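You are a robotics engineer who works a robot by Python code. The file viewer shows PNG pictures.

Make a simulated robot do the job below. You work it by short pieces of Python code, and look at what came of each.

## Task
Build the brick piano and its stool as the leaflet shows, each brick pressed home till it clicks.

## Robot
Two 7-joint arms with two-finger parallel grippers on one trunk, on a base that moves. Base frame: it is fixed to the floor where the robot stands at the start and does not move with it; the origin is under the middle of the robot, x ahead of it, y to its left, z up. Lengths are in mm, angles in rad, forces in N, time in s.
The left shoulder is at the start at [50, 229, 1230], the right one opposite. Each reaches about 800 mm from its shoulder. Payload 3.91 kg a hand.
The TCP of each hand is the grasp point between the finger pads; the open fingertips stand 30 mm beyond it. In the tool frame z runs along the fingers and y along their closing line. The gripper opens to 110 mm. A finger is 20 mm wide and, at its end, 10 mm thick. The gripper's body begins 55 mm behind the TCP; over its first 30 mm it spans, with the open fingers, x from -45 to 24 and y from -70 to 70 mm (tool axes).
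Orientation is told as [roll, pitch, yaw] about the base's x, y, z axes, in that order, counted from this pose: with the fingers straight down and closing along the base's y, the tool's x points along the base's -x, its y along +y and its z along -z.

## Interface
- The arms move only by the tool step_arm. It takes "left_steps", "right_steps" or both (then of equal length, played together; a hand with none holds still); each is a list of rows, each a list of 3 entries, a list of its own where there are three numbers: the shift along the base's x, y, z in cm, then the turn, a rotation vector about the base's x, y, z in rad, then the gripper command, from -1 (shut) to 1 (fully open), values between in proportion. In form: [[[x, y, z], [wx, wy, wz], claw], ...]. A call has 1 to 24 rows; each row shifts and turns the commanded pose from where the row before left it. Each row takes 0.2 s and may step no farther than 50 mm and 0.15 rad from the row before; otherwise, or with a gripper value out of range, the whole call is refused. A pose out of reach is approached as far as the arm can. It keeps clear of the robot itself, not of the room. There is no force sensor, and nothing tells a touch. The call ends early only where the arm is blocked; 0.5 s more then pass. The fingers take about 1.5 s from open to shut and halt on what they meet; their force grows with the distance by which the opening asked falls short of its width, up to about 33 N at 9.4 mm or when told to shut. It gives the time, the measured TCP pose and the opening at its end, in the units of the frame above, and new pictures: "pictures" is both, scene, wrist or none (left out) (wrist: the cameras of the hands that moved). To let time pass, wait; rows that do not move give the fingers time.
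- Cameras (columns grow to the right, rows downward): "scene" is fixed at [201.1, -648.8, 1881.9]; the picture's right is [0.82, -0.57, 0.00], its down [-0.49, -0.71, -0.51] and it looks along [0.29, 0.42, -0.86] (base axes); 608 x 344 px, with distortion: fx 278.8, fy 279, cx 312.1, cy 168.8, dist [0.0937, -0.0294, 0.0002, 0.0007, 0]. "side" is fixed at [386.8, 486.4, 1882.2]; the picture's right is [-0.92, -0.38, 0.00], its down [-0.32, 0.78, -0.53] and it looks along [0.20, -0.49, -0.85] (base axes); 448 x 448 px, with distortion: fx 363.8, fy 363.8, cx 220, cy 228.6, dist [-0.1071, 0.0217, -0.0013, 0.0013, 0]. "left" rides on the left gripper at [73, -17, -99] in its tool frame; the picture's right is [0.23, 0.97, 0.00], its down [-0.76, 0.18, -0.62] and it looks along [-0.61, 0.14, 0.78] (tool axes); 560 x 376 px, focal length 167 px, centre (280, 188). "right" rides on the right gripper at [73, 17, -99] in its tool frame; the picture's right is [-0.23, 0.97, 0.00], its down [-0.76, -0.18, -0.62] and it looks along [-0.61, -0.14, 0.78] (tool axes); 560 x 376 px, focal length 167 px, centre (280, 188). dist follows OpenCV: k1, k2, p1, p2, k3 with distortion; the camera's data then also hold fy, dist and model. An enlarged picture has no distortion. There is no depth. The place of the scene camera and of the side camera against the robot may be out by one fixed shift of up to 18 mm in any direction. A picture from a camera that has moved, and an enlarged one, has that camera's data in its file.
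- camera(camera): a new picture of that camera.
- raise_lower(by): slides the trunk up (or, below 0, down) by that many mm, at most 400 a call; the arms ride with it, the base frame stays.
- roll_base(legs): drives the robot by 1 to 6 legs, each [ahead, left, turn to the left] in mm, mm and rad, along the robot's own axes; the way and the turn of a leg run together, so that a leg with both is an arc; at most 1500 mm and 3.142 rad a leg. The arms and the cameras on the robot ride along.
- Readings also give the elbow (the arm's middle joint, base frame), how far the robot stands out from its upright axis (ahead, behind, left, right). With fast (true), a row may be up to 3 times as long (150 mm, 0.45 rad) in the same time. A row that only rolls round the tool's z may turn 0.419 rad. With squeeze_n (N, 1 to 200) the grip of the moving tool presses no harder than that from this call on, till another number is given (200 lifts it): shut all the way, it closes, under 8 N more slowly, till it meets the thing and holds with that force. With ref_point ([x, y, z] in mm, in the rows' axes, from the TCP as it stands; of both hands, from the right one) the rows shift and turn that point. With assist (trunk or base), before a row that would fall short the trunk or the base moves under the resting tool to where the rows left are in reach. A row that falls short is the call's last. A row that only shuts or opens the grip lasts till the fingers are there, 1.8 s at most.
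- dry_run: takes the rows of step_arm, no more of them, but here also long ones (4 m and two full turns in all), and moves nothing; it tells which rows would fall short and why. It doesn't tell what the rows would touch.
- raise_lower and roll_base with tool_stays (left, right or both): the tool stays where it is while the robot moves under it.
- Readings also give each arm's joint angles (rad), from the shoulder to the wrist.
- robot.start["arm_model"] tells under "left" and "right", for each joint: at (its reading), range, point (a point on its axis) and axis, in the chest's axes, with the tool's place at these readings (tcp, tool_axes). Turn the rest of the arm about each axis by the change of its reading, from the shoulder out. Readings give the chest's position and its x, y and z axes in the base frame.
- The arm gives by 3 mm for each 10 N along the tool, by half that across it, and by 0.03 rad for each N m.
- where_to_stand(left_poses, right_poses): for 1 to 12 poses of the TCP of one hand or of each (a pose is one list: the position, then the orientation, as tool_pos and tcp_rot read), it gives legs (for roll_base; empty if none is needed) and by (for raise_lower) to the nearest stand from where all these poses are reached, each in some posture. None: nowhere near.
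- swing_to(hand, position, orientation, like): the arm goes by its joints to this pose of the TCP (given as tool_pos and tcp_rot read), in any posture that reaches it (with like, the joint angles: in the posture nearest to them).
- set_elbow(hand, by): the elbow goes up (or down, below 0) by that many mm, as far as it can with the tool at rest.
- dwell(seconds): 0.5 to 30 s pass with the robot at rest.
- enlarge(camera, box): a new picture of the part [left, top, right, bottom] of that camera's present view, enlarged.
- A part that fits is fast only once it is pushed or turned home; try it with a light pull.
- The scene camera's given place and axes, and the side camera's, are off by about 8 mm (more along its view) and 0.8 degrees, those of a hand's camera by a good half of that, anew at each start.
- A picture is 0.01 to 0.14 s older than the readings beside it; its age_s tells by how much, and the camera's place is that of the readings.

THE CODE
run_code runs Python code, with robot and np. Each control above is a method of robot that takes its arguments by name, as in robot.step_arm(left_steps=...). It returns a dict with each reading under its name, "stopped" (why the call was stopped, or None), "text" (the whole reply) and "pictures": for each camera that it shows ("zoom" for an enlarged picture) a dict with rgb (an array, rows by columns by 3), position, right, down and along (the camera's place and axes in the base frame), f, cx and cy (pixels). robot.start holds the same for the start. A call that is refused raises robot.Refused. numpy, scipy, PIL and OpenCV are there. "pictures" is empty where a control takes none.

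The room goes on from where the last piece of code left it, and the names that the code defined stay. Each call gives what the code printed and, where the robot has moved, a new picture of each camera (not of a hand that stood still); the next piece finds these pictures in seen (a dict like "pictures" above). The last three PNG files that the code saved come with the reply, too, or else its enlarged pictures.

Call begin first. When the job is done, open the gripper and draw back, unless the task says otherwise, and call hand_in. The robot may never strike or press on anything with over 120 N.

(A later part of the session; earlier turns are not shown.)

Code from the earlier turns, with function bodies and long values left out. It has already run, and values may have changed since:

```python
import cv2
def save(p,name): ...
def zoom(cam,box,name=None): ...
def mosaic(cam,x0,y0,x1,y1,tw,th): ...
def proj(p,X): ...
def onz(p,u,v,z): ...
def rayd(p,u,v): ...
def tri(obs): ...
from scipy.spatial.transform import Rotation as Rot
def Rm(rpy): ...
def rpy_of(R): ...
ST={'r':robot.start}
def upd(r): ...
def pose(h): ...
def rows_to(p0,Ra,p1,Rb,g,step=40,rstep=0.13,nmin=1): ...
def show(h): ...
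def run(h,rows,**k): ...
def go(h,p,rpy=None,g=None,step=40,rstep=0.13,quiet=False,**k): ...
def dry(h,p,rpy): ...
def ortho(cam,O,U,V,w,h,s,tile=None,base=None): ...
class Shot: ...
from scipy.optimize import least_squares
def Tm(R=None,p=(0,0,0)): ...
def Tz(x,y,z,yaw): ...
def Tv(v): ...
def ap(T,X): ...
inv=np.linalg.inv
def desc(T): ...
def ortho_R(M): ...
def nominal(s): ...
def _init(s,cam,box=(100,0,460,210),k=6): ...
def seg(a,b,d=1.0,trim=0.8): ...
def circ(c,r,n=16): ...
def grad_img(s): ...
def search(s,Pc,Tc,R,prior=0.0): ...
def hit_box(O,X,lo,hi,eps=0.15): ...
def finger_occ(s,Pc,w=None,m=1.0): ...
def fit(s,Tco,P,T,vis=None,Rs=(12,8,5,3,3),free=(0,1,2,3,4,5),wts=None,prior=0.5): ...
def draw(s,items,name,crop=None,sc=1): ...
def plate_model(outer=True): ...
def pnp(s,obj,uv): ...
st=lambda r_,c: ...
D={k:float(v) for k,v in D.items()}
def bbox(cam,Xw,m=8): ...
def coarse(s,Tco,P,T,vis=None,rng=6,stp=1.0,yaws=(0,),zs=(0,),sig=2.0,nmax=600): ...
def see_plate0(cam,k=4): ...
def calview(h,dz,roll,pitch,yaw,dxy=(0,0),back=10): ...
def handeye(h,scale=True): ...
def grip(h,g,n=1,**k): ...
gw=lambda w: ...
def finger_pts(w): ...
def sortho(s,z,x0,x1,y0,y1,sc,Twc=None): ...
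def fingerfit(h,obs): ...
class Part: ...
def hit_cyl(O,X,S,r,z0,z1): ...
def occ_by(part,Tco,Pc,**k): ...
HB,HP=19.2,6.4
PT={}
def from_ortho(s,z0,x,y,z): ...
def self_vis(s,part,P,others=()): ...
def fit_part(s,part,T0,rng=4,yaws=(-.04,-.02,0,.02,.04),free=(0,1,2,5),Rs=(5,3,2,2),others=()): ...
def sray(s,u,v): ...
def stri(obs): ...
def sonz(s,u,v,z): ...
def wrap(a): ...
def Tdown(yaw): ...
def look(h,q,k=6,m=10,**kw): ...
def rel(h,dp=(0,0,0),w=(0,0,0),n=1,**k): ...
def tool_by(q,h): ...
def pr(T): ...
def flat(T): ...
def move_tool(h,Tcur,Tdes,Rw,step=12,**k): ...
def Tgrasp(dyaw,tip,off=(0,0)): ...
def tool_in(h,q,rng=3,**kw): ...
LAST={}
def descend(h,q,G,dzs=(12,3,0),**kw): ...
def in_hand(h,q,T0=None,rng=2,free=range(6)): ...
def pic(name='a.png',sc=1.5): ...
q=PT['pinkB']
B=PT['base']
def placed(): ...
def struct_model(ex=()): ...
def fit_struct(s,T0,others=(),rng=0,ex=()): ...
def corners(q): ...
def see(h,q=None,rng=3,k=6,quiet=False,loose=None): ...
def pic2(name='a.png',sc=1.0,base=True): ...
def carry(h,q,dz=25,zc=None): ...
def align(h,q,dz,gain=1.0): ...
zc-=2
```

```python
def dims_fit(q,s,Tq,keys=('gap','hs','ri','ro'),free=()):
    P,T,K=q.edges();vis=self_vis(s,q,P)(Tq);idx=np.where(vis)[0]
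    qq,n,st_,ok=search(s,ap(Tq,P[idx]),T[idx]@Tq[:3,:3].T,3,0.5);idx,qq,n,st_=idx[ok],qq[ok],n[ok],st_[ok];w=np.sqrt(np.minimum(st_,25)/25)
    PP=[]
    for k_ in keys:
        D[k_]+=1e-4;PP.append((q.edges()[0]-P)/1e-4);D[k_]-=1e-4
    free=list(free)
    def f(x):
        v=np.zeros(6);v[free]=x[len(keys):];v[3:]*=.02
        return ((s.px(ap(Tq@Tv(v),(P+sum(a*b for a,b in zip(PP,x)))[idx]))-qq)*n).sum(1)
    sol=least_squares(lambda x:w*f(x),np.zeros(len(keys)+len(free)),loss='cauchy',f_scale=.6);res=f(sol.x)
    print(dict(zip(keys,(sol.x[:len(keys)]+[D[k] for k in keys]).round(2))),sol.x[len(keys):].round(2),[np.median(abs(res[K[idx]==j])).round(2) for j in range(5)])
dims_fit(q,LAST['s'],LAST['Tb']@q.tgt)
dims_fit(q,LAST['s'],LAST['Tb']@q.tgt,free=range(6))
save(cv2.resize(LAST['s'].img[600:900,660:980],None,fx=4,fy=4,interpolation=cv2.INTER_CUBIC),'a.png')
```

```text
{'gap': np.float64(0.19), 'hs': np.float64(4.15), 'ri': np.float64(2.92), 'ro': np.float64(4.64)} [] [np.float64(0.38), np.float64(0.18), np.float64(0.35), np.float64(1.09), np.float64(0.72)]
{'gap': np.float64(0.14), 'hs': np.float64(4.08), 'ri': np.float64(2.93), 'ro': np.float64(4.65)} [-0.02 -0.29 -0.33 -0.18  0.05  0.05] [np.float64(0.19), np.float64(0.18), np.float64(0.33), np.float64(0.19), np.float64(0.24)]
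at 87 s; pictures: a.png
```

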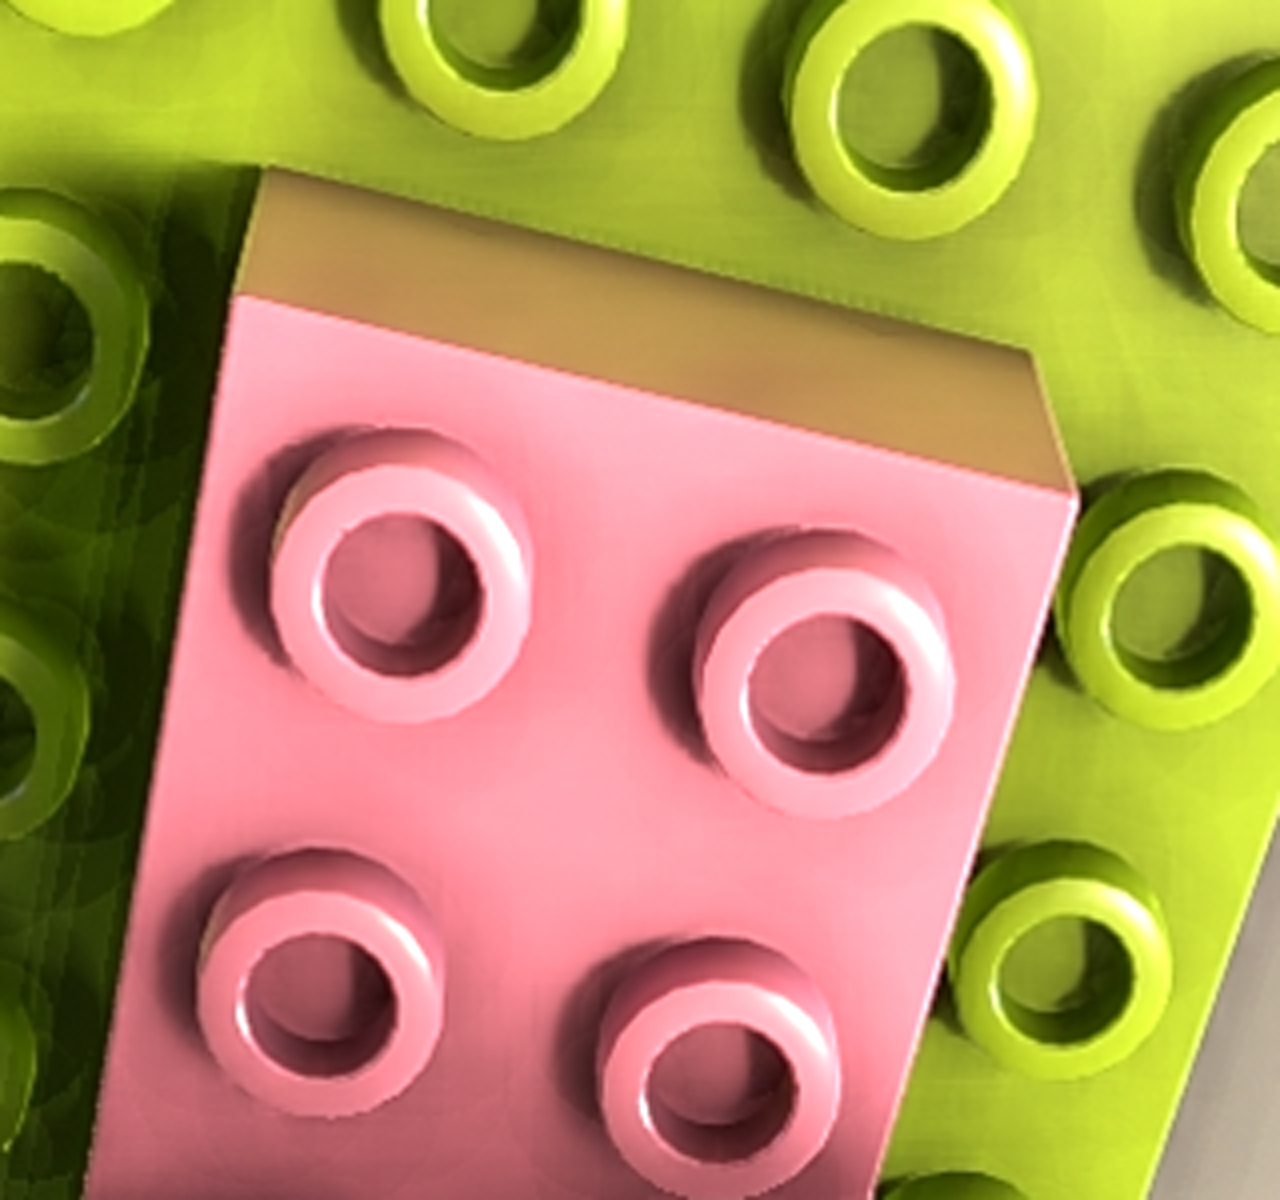

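```python
D['gap']=0.2
def _ab(s):
    g=D['gap']+(0.1 if s.name=='base' else 0);return s.nx*8-g,s.ny*8-g
Part.ab=_ab
ZS=1060.
def travel(h,p,R,g=None,zs=None):
    zs=ZS if zs is None else zs
    p0,R0_=pose(h);z=max(zs,p[2])
    if p0[2]<z-3: go(h,[p0[0],p0[1],z],quiet=True,step=30)
    # turn about the vertical the way that keeps the yaw (counted from the robot's heading) continuous
    p0,R0_=pose(h);y0=rpy_of(R0_)[2];y1=rpy_of(R)[2]
    unw=(lambda y:(y+3.6)%(2*np.pi)-3.6)
    y0,y1=unw(y0),unw(y1)
    if abs(y1-y0)>2.8:
        r=go(h,(p0+np.array([p[0],p[1],z]))/2,Rm([0,0,(y0+y1)/2]),g=g,quiet=True);assert not r['stopped']
    r=go(h,[p[0],p[1],z],R,g=g,quiet=True);assert not r['stopped']
    r=go(h,p,R,step=25);assert not r['stopped']
def approach(h,q,dyaw,tip,off=(0,0),wopen=None,up=35):
    q.G=Tgrasp(dyaw,tip,off);a,b=q.ab()
    wd=2*(a if abs(np.sin(dyaw))>.7 else b);q.wd=wd;wopen=wd+10 if wopen is None else wopen
    Tt=q.T@Tm(p=(0,0,up))@q.G
    travel(h,Tt[:3,3],Tt[:3,:3],g=gw(wopen));grip(h,gw(wopen))
    return tool_in(h,q,rng=6)
def take(h,q,dzs=(14,4,0),lift=45,sq=200):
    Tqt=descend(h,q,q.G,dzs);q.Ttq=inv(Tqt)
    grip(h,-1,2,squeeze_n=sq);show(h)
    q.Ttq[1,3]=(inv(q.G))[1,3]
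    rel(h,(0,0,8),n=2);rel(h,(0,0,lift-8),n=3);in_hand(h,q)
def carry(h,q,dz=25,off=(0,0)):
    Tt=B.T@q.tgt@Tm(p=(off[0],off[1],dz))@inv(q.Ttq);travel(h,Tt[:3,3],Tt[:3,:3]);see(h,q,rng=5)
def align(h,q,dz,off=(0,0),gain=1.0):
    assert LAST['ib']['inl']>0.8 and LAST['iq']['inl']>0.6,'bad fit'
    Tbt=LAST['Tbt'];Td=q.tgt@Tm(p=(off[0],off[1],dz))@inv(q.Ttq)
    if gain!=1:
        Td[:2,3]=Tbt[:2,3]+gain*(Td[:2,3]-Tbt[:2,3])
        Td[:3,:3]=Rot.from_rotvec(gain*Rot.from_matrix(Td[:3,:3]@Tbt[:3,:3].T).as_rotvec()).as_matrix()@Tbt[:3,:3]
    move_tool(h,Tbt,Td,B.T[:3,:3]);return see(h,q)
def fine(h,q,dz=6.0,tol=0.4,n=4,off=(0,0)):
    for i in range(n):
        align(h,q,dz+0.0,off,gain=1.0 if i==0 else 0.7);d=desc(LAST['E'])
        if np.hypot(d[0]-off[0],d[1]-off[1])<tol and abs(d[5])<0.007 and d[2]<dz+1: break
ZC={}
def push(h,q,steps,stop=0.7,loose=None):
    for dz in steps:
        r=rel(h,(0,0,-dz),n=int(np.ceil(abs(dz)/3)));ZC[h]-=dz;print('cmd',round(ZC[h],1),r['stopped'] or '',end='')
        if loose is None: see(h,q)
        else:
            see(h,q,loose=q.tgt@LAST['E'])
        if LAST['E'][2,3]<stop or r['stopped']: break
def touch(h,q):
    ZC[h]=LAST['E'][2,3];push(h,q,[ZC[h]-2.0,2.0])
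def release(h,q,dw=9,up=35):
    rel(h,(0,0,LAST['E'][2,3]-ZC[h]-0.8),n=3)
    grip(h,gw(q.wd+dw),2);rel(h,(0,0,up),n=3);show(h)
    q.placed=True;see(h,q,loose=q.tgt@LAST['E'])
q=PT['pinkA'];q.tgt=Tz(32,32,HP,0)
approach('left',q,-np.pi/2,9.5);take('left',q);pic()
```

```text
left t 91.6 [596.  328.8 980.9] [-0.003  0.006 -1.569] w 41.5 stopped None
   pinkA world [594.81   331.27   906.55     0.0065] tool in part [ 1.98   -1.49   43.75   -0.003   0.006  -1.5755] fit 0.93 0.26
   pinkA world [594.8    331.28   906.57     0.0064] tool in part [ 1.99   -1.5    43.73   -0.003   0.006  -1.5754] fit 0.94 0.26
   pinkA world [592.82   329.9    906.67     0.0077] tool in part [-0.52   -0.5    24.43    0.003   0.002  -1.5667] fit 0.95 0.35
   pinkA world [594.42   330.43   907.78     0.0069] tool in part [-0.01    0.57   12.62   -0.     -0.001  -1.5729] fit 0.94 0.32
   pinkA world [594.84   331.39   907.58     0.0063] tool in part [-0.14    0.21   10.12    0.     -0.001  -1.5723] fit 0.94 0.29
left t 94.8 [594.7 331.5 947.7] [ 0.    -0.001 -1.566] w 30.6 stopped None
  held pinkA tool in part [ 0.06    0.03   10.17   -0.0002  0.0006 -1.5619] w 30.6 fit 0.96 0.27
at 97 s; pictures: scene, left, side, a.png
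```

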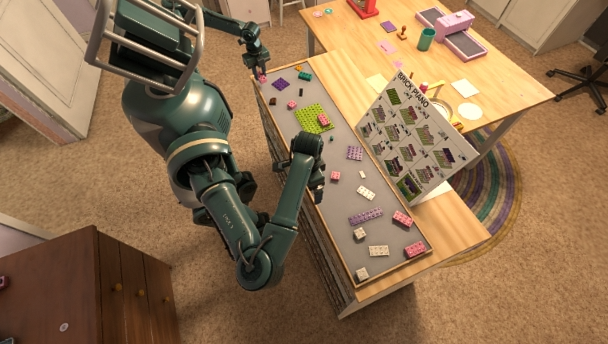

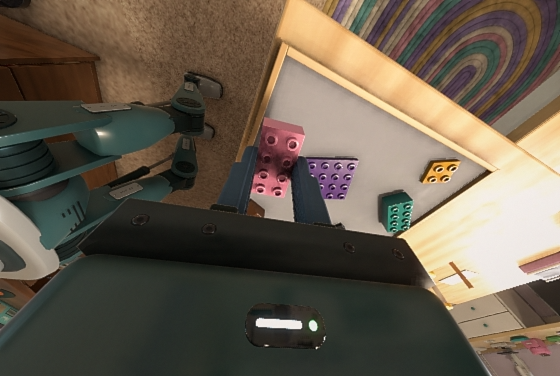

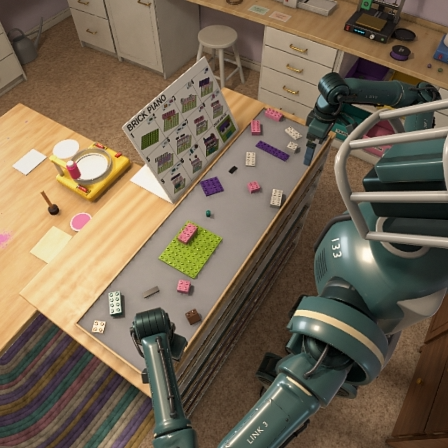

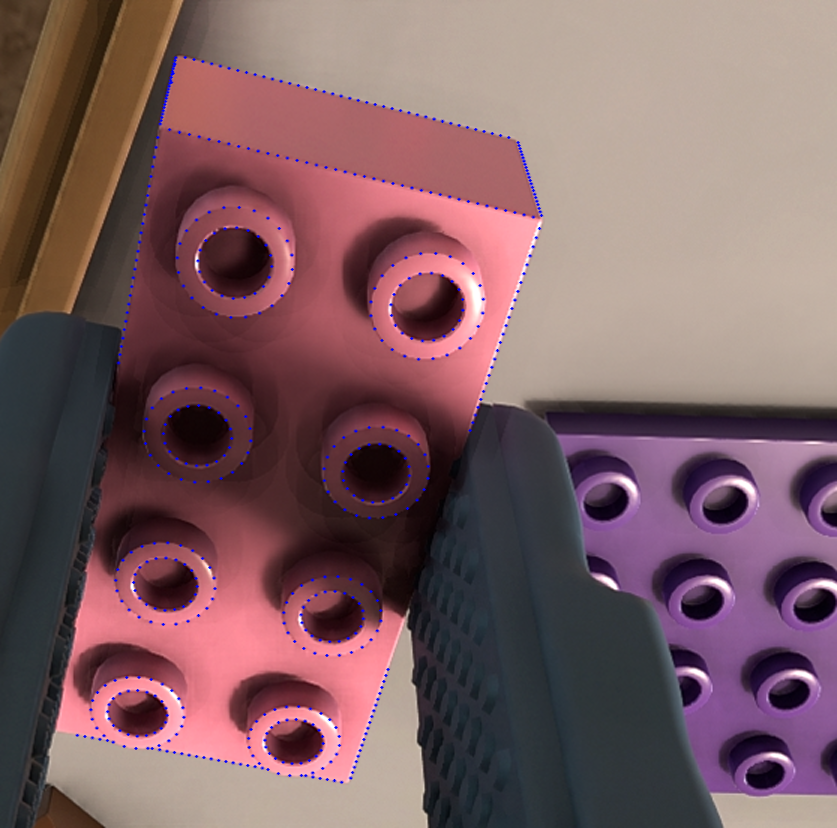

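```python
h='left'
carry(h,q,32,(0,3));align(h,q,14,(0,2.5));align(h,q,8.5,(0,1));fine(h,q,6,off=(0,0.1));touch(h,q);pic2()
```

```text
left t 101.1 [715.1  43.9 985.8] [ 0.001 -0.003 -1.72 ] w 30.6 stopped None
  base [676.23   15.91  907.39   -0.154] fit 0.98/0.18 | pinkA err [ 2.12    1.59   31.98   -0.0022 -0.003  -0.0031] fit 0.95/0.24 tip 10.05 w 30.6
  base [676.57    15.6    908.4     -0.1529] fit 0.97/0.19 | pinkA err [-0.07    1.86   15.07    0.0014  0.0057  0.0068] fit 0.96/0.24 tip 10.05 w 30.6
  base [676.56    15.23   907.63    -0.1515] fit 0.98/0.19 | pinkA err [ 1.09    0.95    8.05   -0.0014 -0.0027 -0.0023] fit 0.96/0.25 tip 10.04 w 30.6
  base [676.61    16.8    907.47    -0.1514] fit 0.98/0.19 | pinkA err [-0.09    0.5     5.69   -0.0016 -0.0023 -0.0013] fit 0.96/0.27 tip 10.04 w 30.6
  base [676.6     16.6    907.54    -0.1531] fit 0.98/0.19 | pinkA err [-0.3     0.69    6.43    0.0012  0.0056 -0.0015] fit 0.96/0.24 tip 10.05 w 30.6
  base [676.03    15.64   908.75    -0.1542] fit 0.98/0.19 | pinkA err [-0.3     0.1     5.98    0.0044 -0.0024 -0.0003] fit 0.95/0.25 tip 10.06 w 30.6
cmd 2.0   base [677.45    14.62   907.32    -0.1547] fit 0.98/0.20 | pinkA err [ 0.01   -0.11    3.37    0.0038 -0.001   0.0003] fit 0.96/0.28 tip 10.05 w 30.6
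cmd 0.0   base [677.42    14.58   907.37    -0.1548] fit 0.98/0.19 | pinkA err [ 0.     -0.11    3.28    0.0032 -0.0019  0.0004] fit 0.94/0.26 tip 10.04 w 30.6
at 105 s; pictures: scene, left, side, a.png
```

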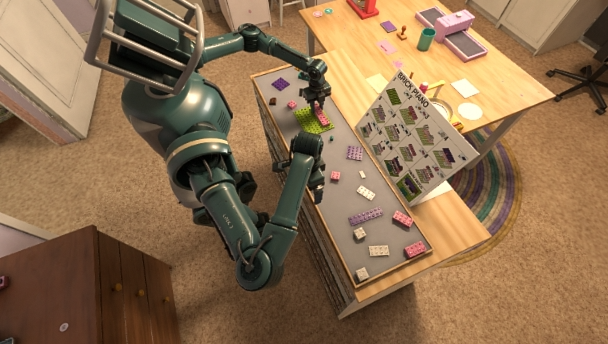

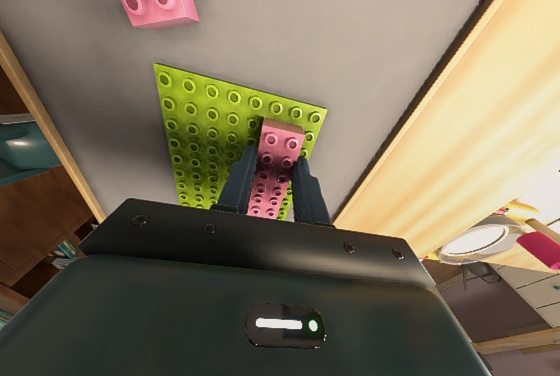

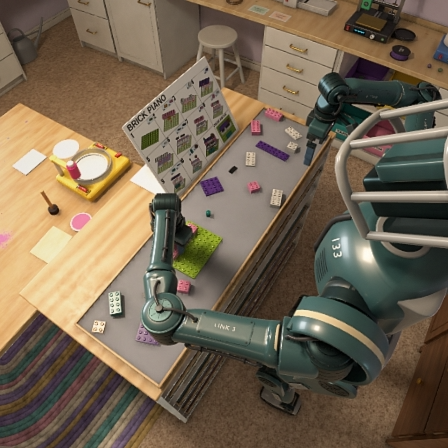

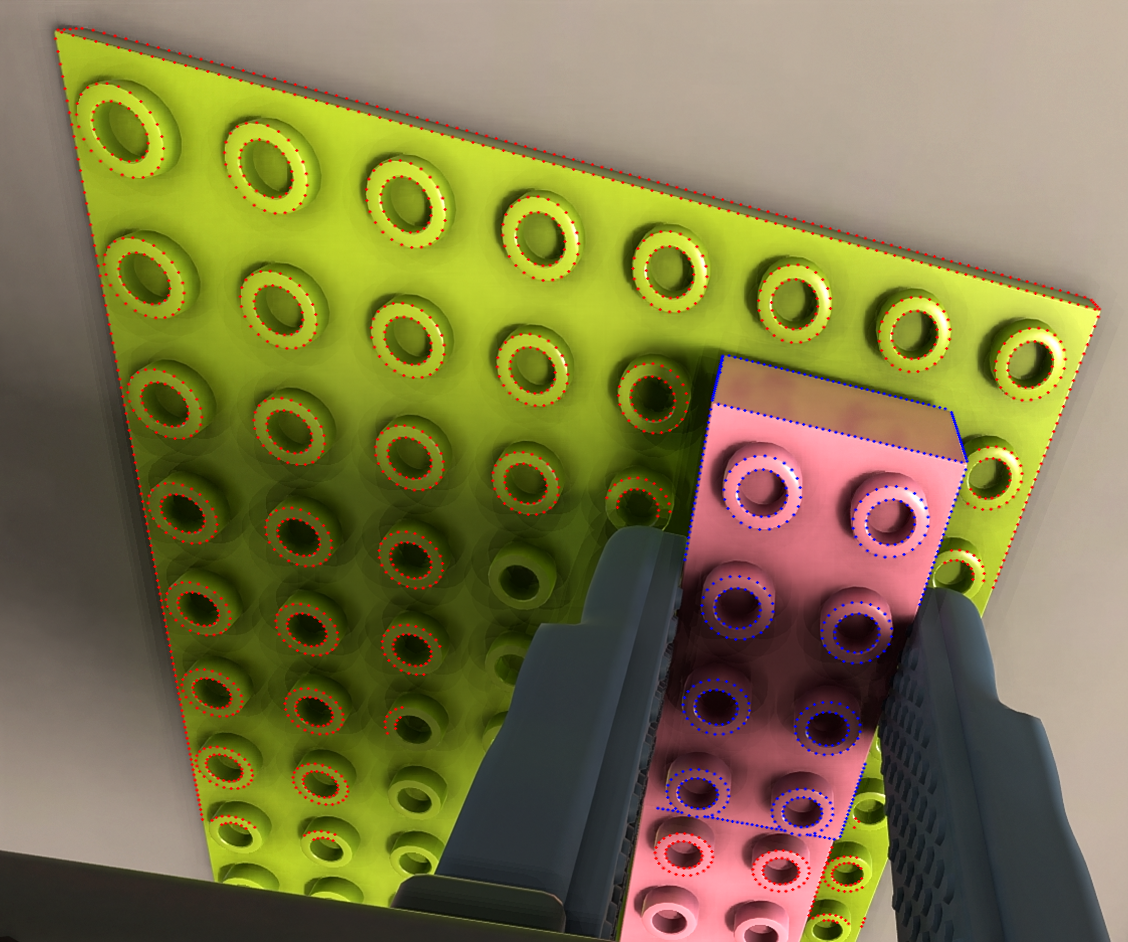

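```python
push(h,q,[4,3,2,2,2,2,2])
if LAST['E'][2,3]<0.7:
    push(h,q,[2]);release(h,q);pic2('b.png',base=False)
    q=PT['orange'];q.tgt=Tz(0,0,HP,0)
    approach(h,q,0,2.0,wopen=39);pic()
```

```text
cmd -4.0   base [677.34   14.6   907.38   -0.155] fit 0.98/0.19 | pinkA err [ 0.01   -0.13    2.96    0.0027 -0.0035  0.0008] fit 0.94/0.25 tip 10.05 w 30.6
cmd -7.0   base [677.38   14.59  907.35   -0.155] fit 0.98/0.19 | pinkA err [ 0.01   -0.12    2.91    0.0032 -0.0041  0.0009] fit 0.95/0.25 tip 10.04 w 30.6
cmd -9.0   base [675.78    16.1    907.83    -0.1549] fit 0.98/0.19 | pinkA err [ 0.02   -0.14    2.73    0.0031 -0.0049  0.0008] fit 0.95/0.27 tip 10.06 w 30.6
cmd -11.0   base [675.96    15.9    907.76    -0.1529] fit 0.98/0.20 | pinkA err [ 0.02   -0.13    2.56    0.0036 -0.0054  0.0009] fit 0.95/0.26 tip 10.04 w 30.6
cmd -13.0   base [677.04    15.23   907.13    -0.1546] fit 0.98/0.19 | pinkA err [ 0.03   -0.07   -0.04    0.0029 -0.0038  0.0011] fit 0.94/0.26 tip 9.98 w 30.6
cmd -15.0   base [677.05    15.26   907.01    -0.1545] fit 0.98/0.19 | pinkA err [ 0.02   -0.1    -0.11    0.0005 -0.0028  0.001 ] fit 0.95/0.27 tip 9.99 w 30.6
left t 110.5 [715.6  43.3 988.1] [ 0.003  0.002 -1.718] w 40.3 stopped None
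  base [677.76    16.54   907.69    -0.1546] fit 0.98/0.18 | pinkA err [-0.04    0.05    0.05    0.0031 -0.0011  0.0001] fit 0.96/0.27
left t 116.6 [807.1 337.4 971. ] [-0.002  0.001  0.309] w 38.7 stopped None
   orange world [807.78   336.65   906.48     0.3036] tool in part [-0.27    1.08   34.72   -0.002   0.001   0.0054] fit 0.95 0.24
at 117 s; pictures: scene, left, side, b.png, a.png
```

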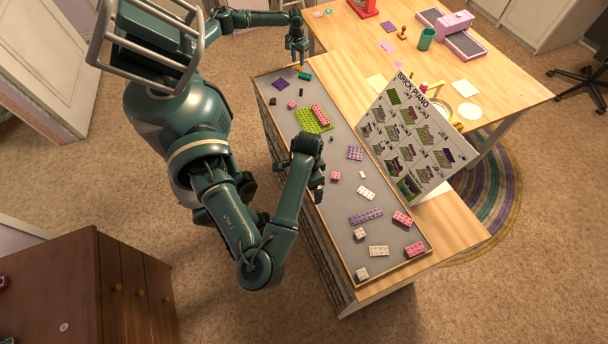

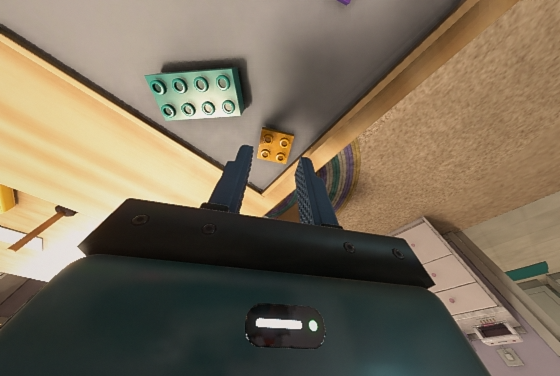

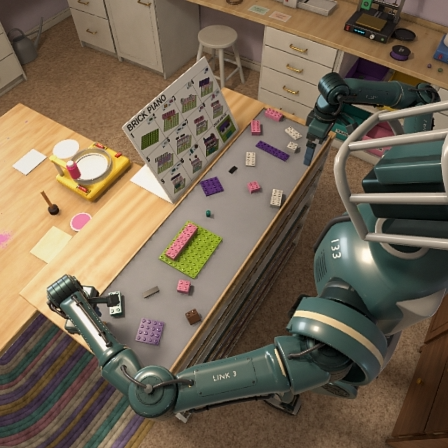

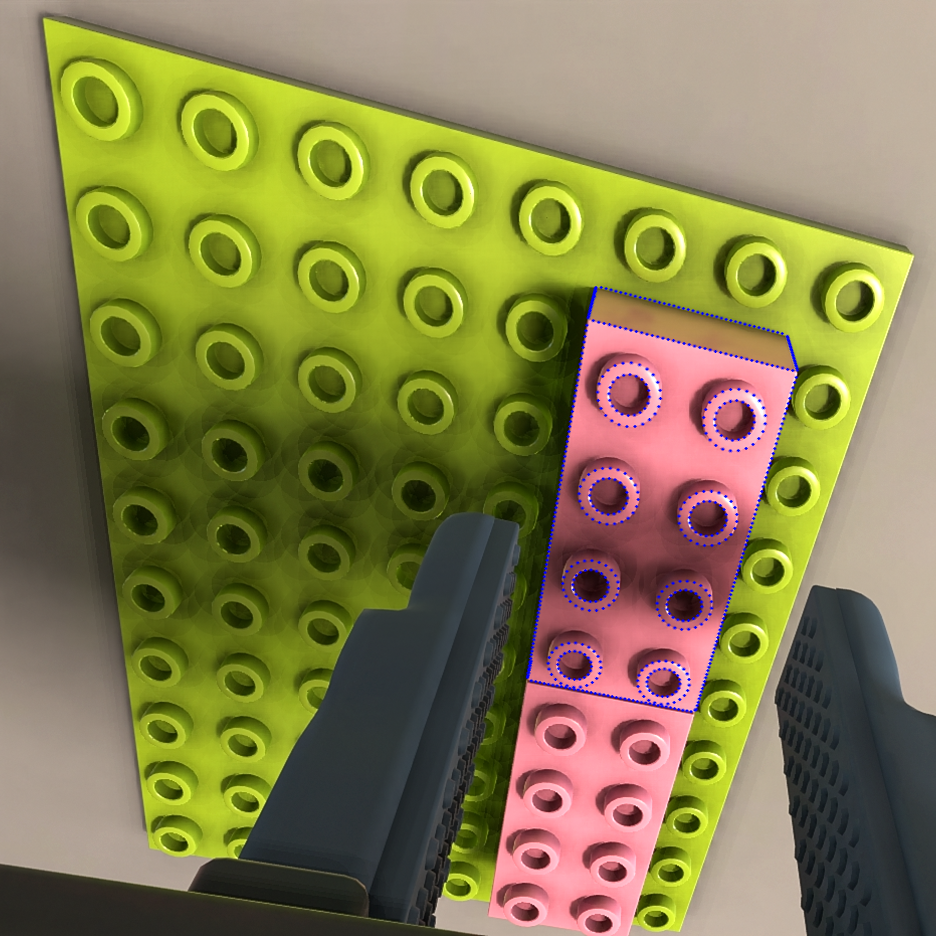

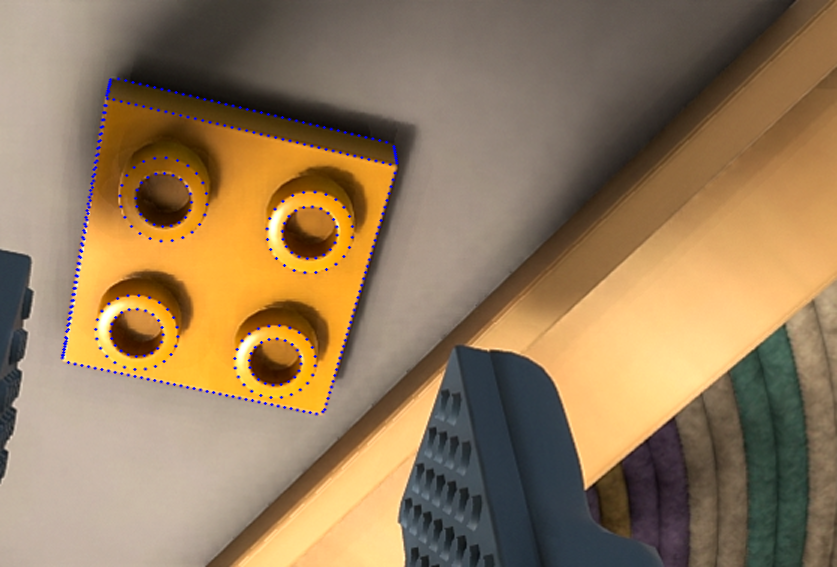

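```python
s=LAST['s']
for uv in [(205,567),(500,283),(790,3)]:
    X=sonz(s,uv[0]/1.5,uv[1]/1.5,q.T[2,3]);print(X,ap(inv(q.T),X).round(1))
print(ap(inv(q.T),ap(PT['teal'].T,corners(PT['teal'])))[::2].round(1))
print(dry('left',[807,337,940],[0,0,0.304-np.pi/2]))
```

```text
[849.4 357.5 906.5] [45.9  7.5  0. ]
[795.5 367.2 906.5] [-2.6 32.8  0. ]
[754.4 374.4 906.5] [-39.7  52.    0. ]
[[ -41.1 -103.9    0.7]
 [ -59.6  -43.1    0.7]
 [ -10.9  -94.8    0.7]
 [ -29.4  -33.9    0.7]]
every row is in reach
at 117 s; pictures: scene, side
```

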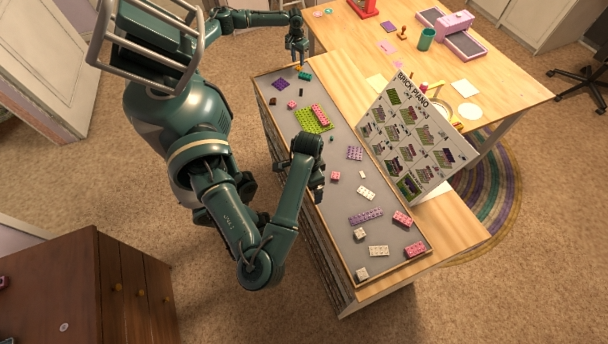

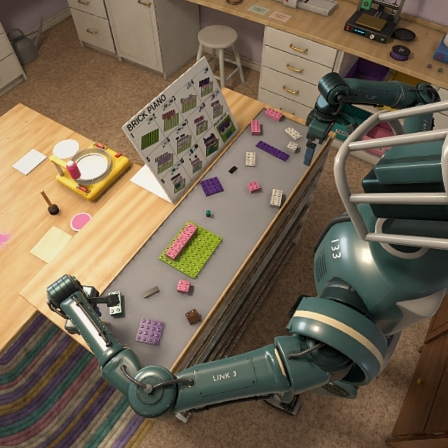

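```python
q.G=Tgrasp(-np.pi/2,2.0);Tt=q.T@Tm(p=(0,0,32))@q.G
go(h,Tt[:3,3],Tt[:3,:3]);tool_in(h,q,rng=5)
take(h,q,dzs=(14,5,1.5,0));pic('b.png')
q.tgt=Tz(0,0,HP,np.pi/2)
def toff(q,x,y): return tuple((q.tgt[:3,:3].T@np.array([x,y,0]))[:2])
carry(h,q,34,toff(q,-4,0));align(h,q,14,toff(q,-2.5,0));align(h,q,8.5,toff(q,-1,0));fine(h,q,6,off=toff(q,-.1,0));touch(h,q);pic2()
```

```text
left t 119.8 [803.8 334.1 971.4] [ 0.001 -0.001 -1.277] w 38.7 stopped None
   orange world [805.7    335.7    907.08     0.3012] tool in part [-2.29   -0.97   34.32    0.001  -0.001  -1.5782] fit 0.96 0.36
   orange world [805.69   335.69   907.04     0.3015] tool in part [-2.28   -0.95   34.36    0.001  -0.001  -1.5785] fit 0.96 0.35
   orange world [805.93   335.55   906.69     0.3057] tool in part [-0.57   -0.39   14.71    0.001  -0.003  -1.5727] fit 0.95 0.32
   orange world [806.33   335.35   907.51     0.3059] tool in part [ 0.08    0.03    8.29    0.001  -0.003  -1.5729] fit 0.85 0.4
   orange world [806.13   334.8    907.69     0.3047] tool in part [ 0.42    0.08    3.31   -0.002   0.006  -1.5627] fit 0.84 0.4
   orange world [806.83   336.07   907.35     0.3045] tool in part [-0.89   -0.74    2.25    0.005  -0.002  -1.5725] fit 0.89 0.43
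left t 123.2 [806.6 335.6 939.6] [ 0.004 -0.001 -1.268] w 30.6 stopped None
  held orange tool in part [-0.1     0.42    3.03    0.0041 -0.0062 -1.573 ] w 30.6 fit 0.94 0.4
left t 129.4 [672.1  18.  979.4] [ 0.005 -0.012 -0.156] w 30.6 stopped None
  base [675.51    15.72   907.61    -0.1529] fit 0.96/0.23 | orange err [ 1.95    2.89   32.3    -0.0027 -0.0053  0.0027] fit 0.86/0.45 tip 3.09 w 30.6
  base [676.3     14.8    907.96    -0.1541] fit 0.96/0.28 | orange err [ 0.43    2.82   14.47    0.0043  0.0047  0.002 ] fit 0.86/0.47 tip 2.67 w 30.6
  base [676.08    15.15   907.74    -0.1563] fit 0.95/0.31 | orange err [-0.89    1.12    8.27    0.0075  0.0066 -0.0071] fit 0.87/0.44 tip 2.58 w 30.6
  base [676.03    16.55   906.75    -0.1539] fit 0.95/0.30 | orange err [-0.47   -0.05    7.27    0.0076 -0.0034  0.0024] fit 0.86/0.43 tip 2.57 w 30.6
  base [676.55    15.81   906.62    -0.1547] fit 0.95/0.30 | orange err [ 0.33   -0.56    5.96   -0.0049 -0.0073  0.0017] fit 0.83/0.43 tip 2.62 w 30.6
  base [676.55    15.84   906.58    -0.1538] fit 0.95/0.31 | orange err [ 0.29   -0.55    5.85   -0.0025 -0.0062  0.0019] fit 0.84/0.43 tip 2.67 w 30.6
  base [676.39    15.85   906.64    -0.1552] fit 0.95/0.30 | orange err [-0.37   -0.21    5.96    0.0003  0.0003  0.002 ] fit 0.83/0.44 tip 2.60 w 30.6
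cmd 2.0   base [674.16   14.31  907.14   -0.155] fit 0.94/0.32 | orange err [ 0.07   -0.18    3.22   -0.0009 -0.0014  0.0025] fit 0.84/0.44 tip 2.64 w 30.6
cmd 0.0   base [674.24    14.2    907.16    -0.1554] fit 0.95/0.31 | orange err [ 0.06   -0.19    2.93   -0.0023 -0.0013  0.0031] fit 0.83/0.46 tip 2.62 w 30.6
at 134 s; pictures: scene, left, side, b.png, a.png
```

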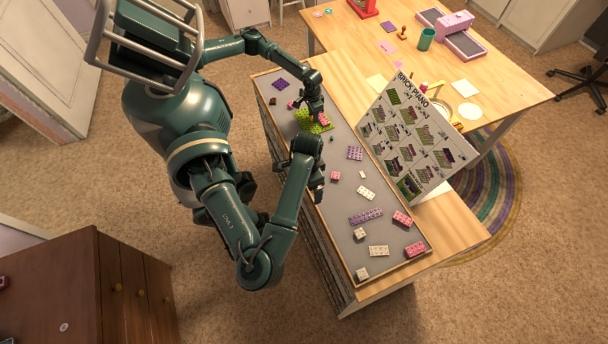

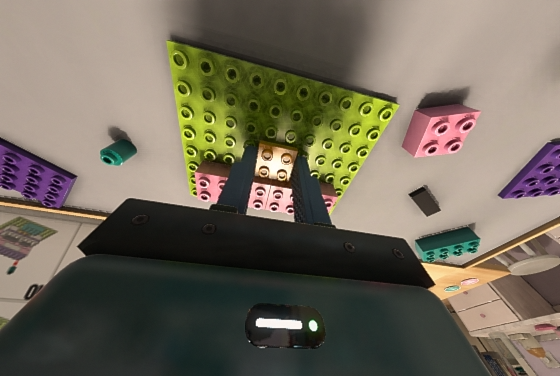

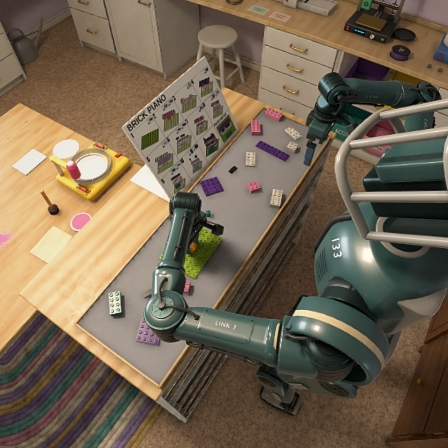

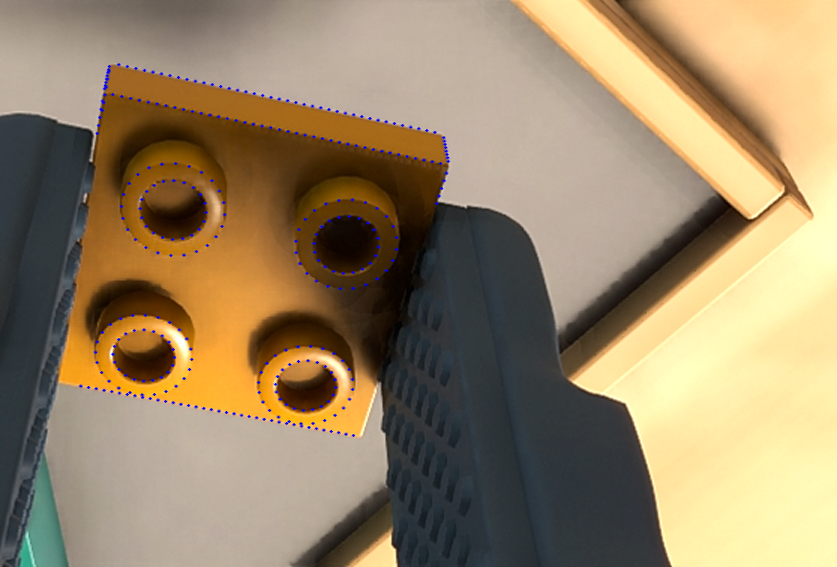

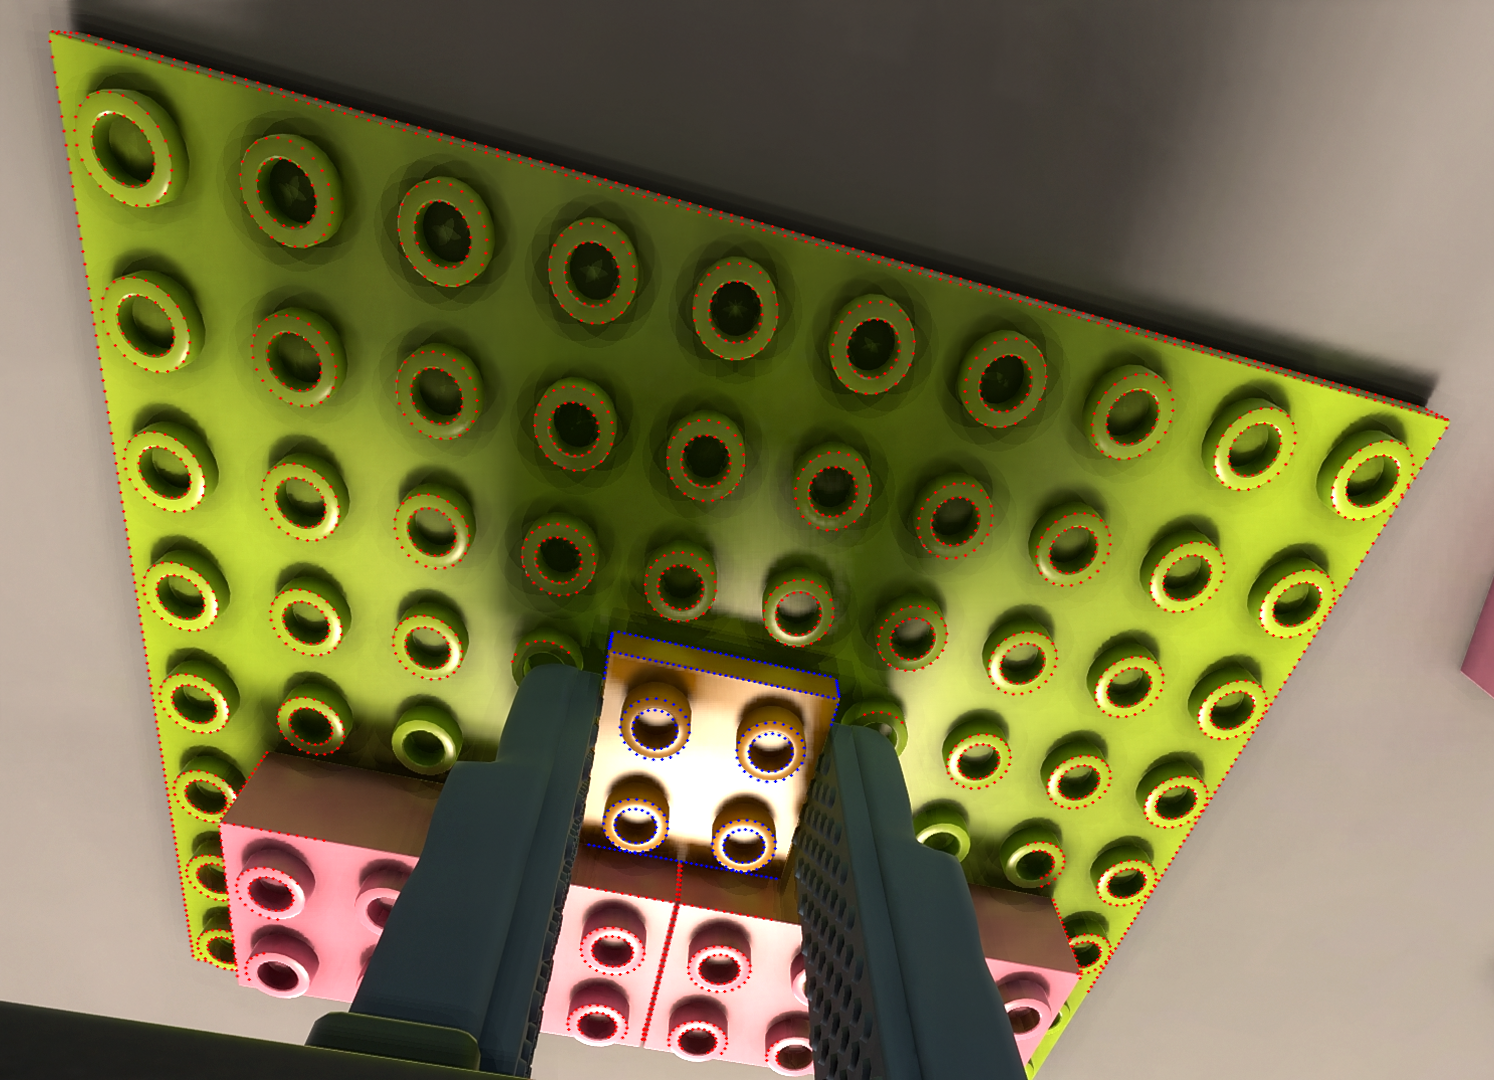

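```python
def letgo(h,q,dw=7,up=16):
    rel(h,(0,0,LAST['E'][2,3]-ZC[h]-0.5),n=2)
    grip(h,gw(q.wd+dw),2);rel(h,(0,0,up),n=3);show(h);see(h,q,loose=q.tgt@LAST['E'])
def tips_over(h,q,w,dyaw,off=(0,0),gaps=(6,2.5),top=None):
    """put the fingertips (opening w) over the loose part q; dyaw and off in the base plate's axes"""
    grip(h,gw(w) if w>0 else -1,2)
    top=(q.h+(0 if q.kind=='tile' else 4.5)) if top is None else top;q.top=top
    for gp in gaps:
        assert LAST['ib']['inl']>0.8
        Td=Tm(Rm([0,0,dyaw]),q.tgt[:3,3]+[off[0],off[1],LAST['E'][2,3]+top+30+gp])
        move_tool(h,LAST['Tbt'],Td,B.T[:3,:3]);see(h,q,loose=q.tgt@LAST['E']);print('     tips at',tipz(q),pr(LAST['Tbt']))
    ZC[h]=tipz(q)
def tipz(q): return round(LAST['Tbt'][2,3]-30-q.tgt[2,3]-q.top,2)
def tpush(h,q,steps,stop=0.7):
    for dz in steps:
        r=rel(h,(0,0,-dz),n=int(np.ceil(abs(dz)/3)));ZC[h]-=dz
        see(h,q,loose=q.tgt@Tm(p=(0,0,np.clip(tipz(q)-min(dz,1),0,3.3))));print('     cmd',round(ZC[h],1),r['stopped'] or '','tips at',tipz(q),pr(LAST['Tbt'])[:2],ST['r'][h+'_gripper_width'])
        if tipz(q)<stop or r['stopped']: break
letgo(h,q);tips_over(h,q,8,0);pic2()
```

```text
left t 135.9 [676.6  14.8 965.3] [-0.007 -0.016 -0.157] w 39.0 stopped None
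  base [677.14    17.07   907.83    -0.1569] fit 0.96/0.28 | orange err [ 0.15   -0.72    2.16   -0.023   0.0008 -0.0025] fit 0.95/0.54
  base [675.26    17.59   908.28    -0.1573] fit 0.96/0.27 | orange err [-0.09   -0.33    2.84   -0.0199  0.0115 -0.0057] fit 0.91/0.39
     tips at 8.22 [-0.11    1.13   55.52   -0.0004 -0.0006  0.0003]
  base [675.94    16.89   907.1     -0.1572] fit 0.96/0.27 | orange err [-0.22   -0.11    3.43   -0.0223  0.0135 -0.0074] fit 0.94/0.28
     tips at 5.0 [-0.07   -0.95   52.3     0.0006 -0.0005  0.0002]
at 138 s; pictures: scene, left, side, a.png
```

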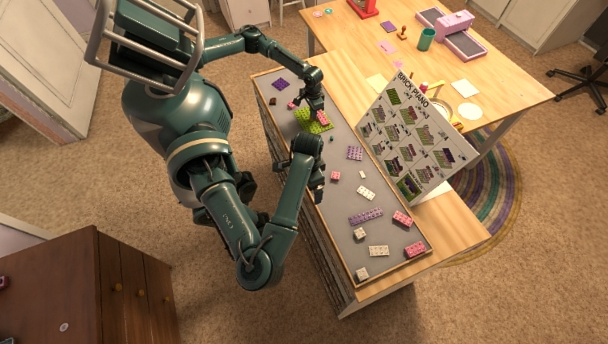

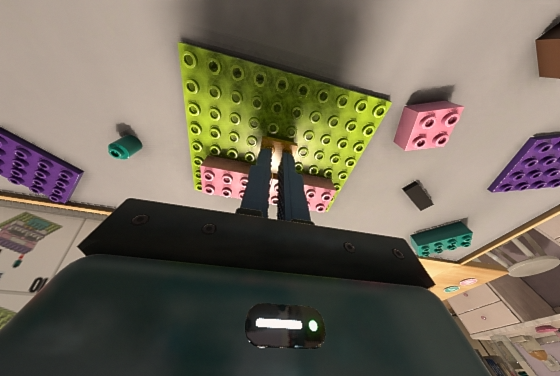

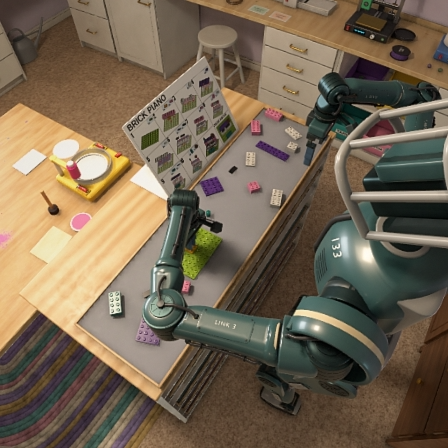

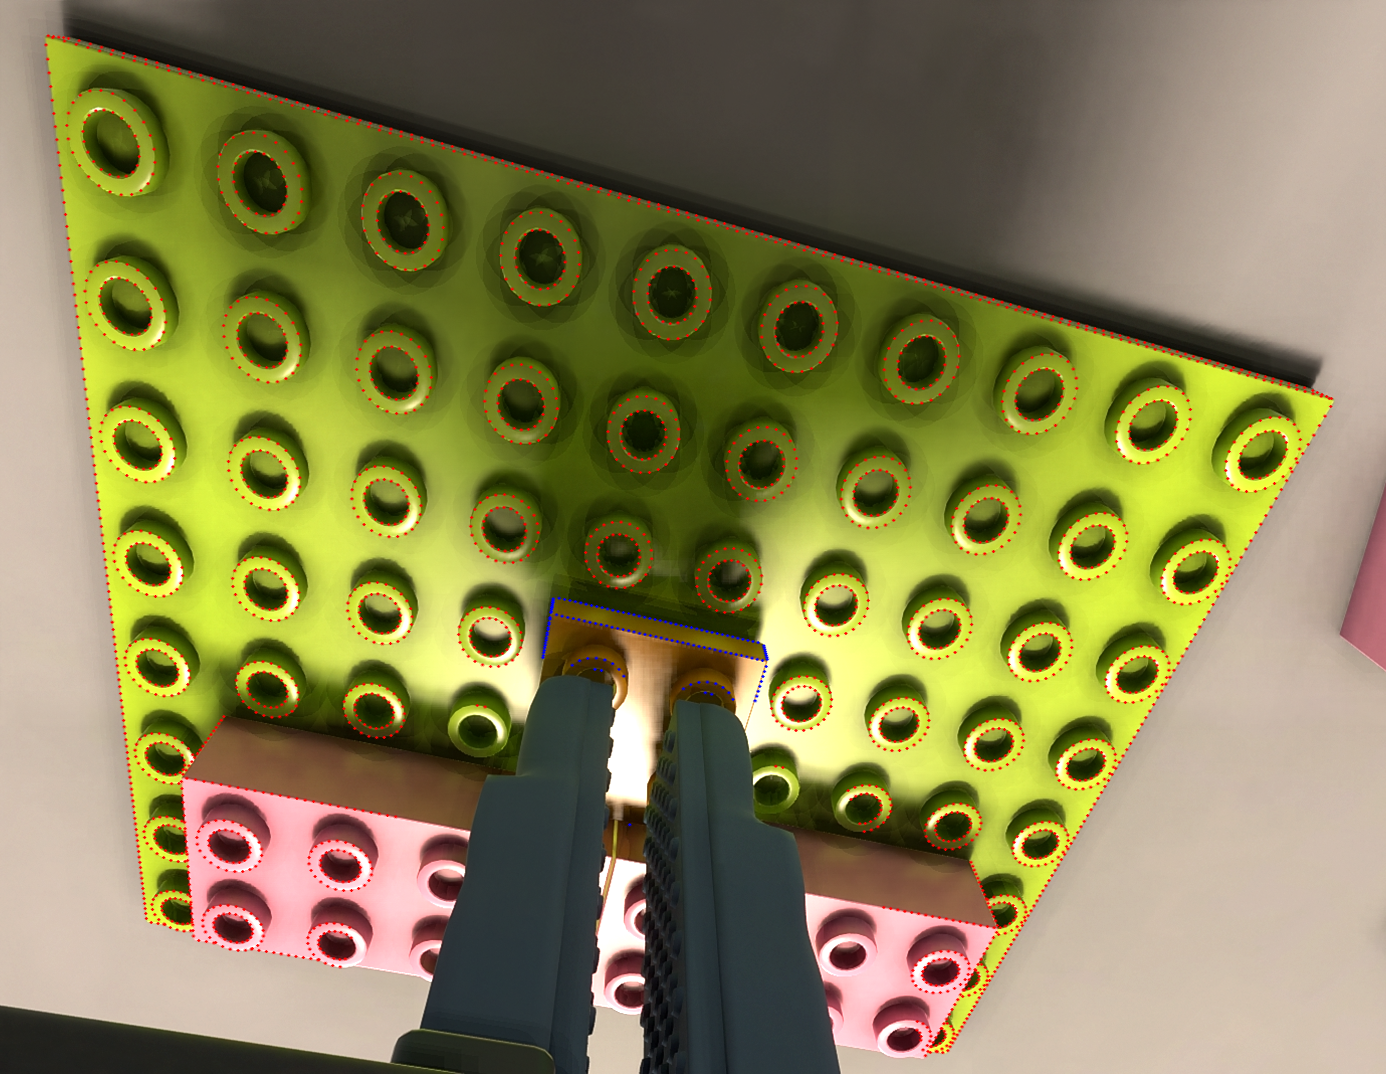

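```python
tpush(h,q,[3,3,2,2,2,2,2]);pic2()
```

```text
base [675.95    18.03   906.74    -0.1571] fit 0.96/0.28 | orange err [-0.23   -0.08    3.38   -0.0133  0.009  -0.0076] fit 0.96/0.29
     cmd 2.0  tips at 3.56 [-0.16 -0.99] 7.4
  base [676.01    18.08   906.72    -0.1571] fit 0.96/0.28 | orange err [-0.2    -0.1     3.26   -0.0131  0.0089 -0.0067] fit 0.96/0.35
     cmd -1.0  tips at 3.28 [-0.27 -0.97] 7.4
  base [675.64    17.42   907.36    -0.1574] fit 0.96/0.27 | orange err [-0.24   -0.12    2.76   -0.0106  0.0076 -0.0074] fit 0.98/0.31
     cmd -3.0  tips at 2.74 [-0.18 -1.02] 7.4
  base [676.71    17.78   907.41    -0.1585] fit 0.96/0.29 | orange err [-0.2    -0.14    0.34   -0.0048  0.0052 -0.0057] fit 0.97/0.37
     cmd -5.0  tips at 0.38 [-0.07 -1.06] 7.4
at 140 s; pictures: scene, left, side, a.png
```

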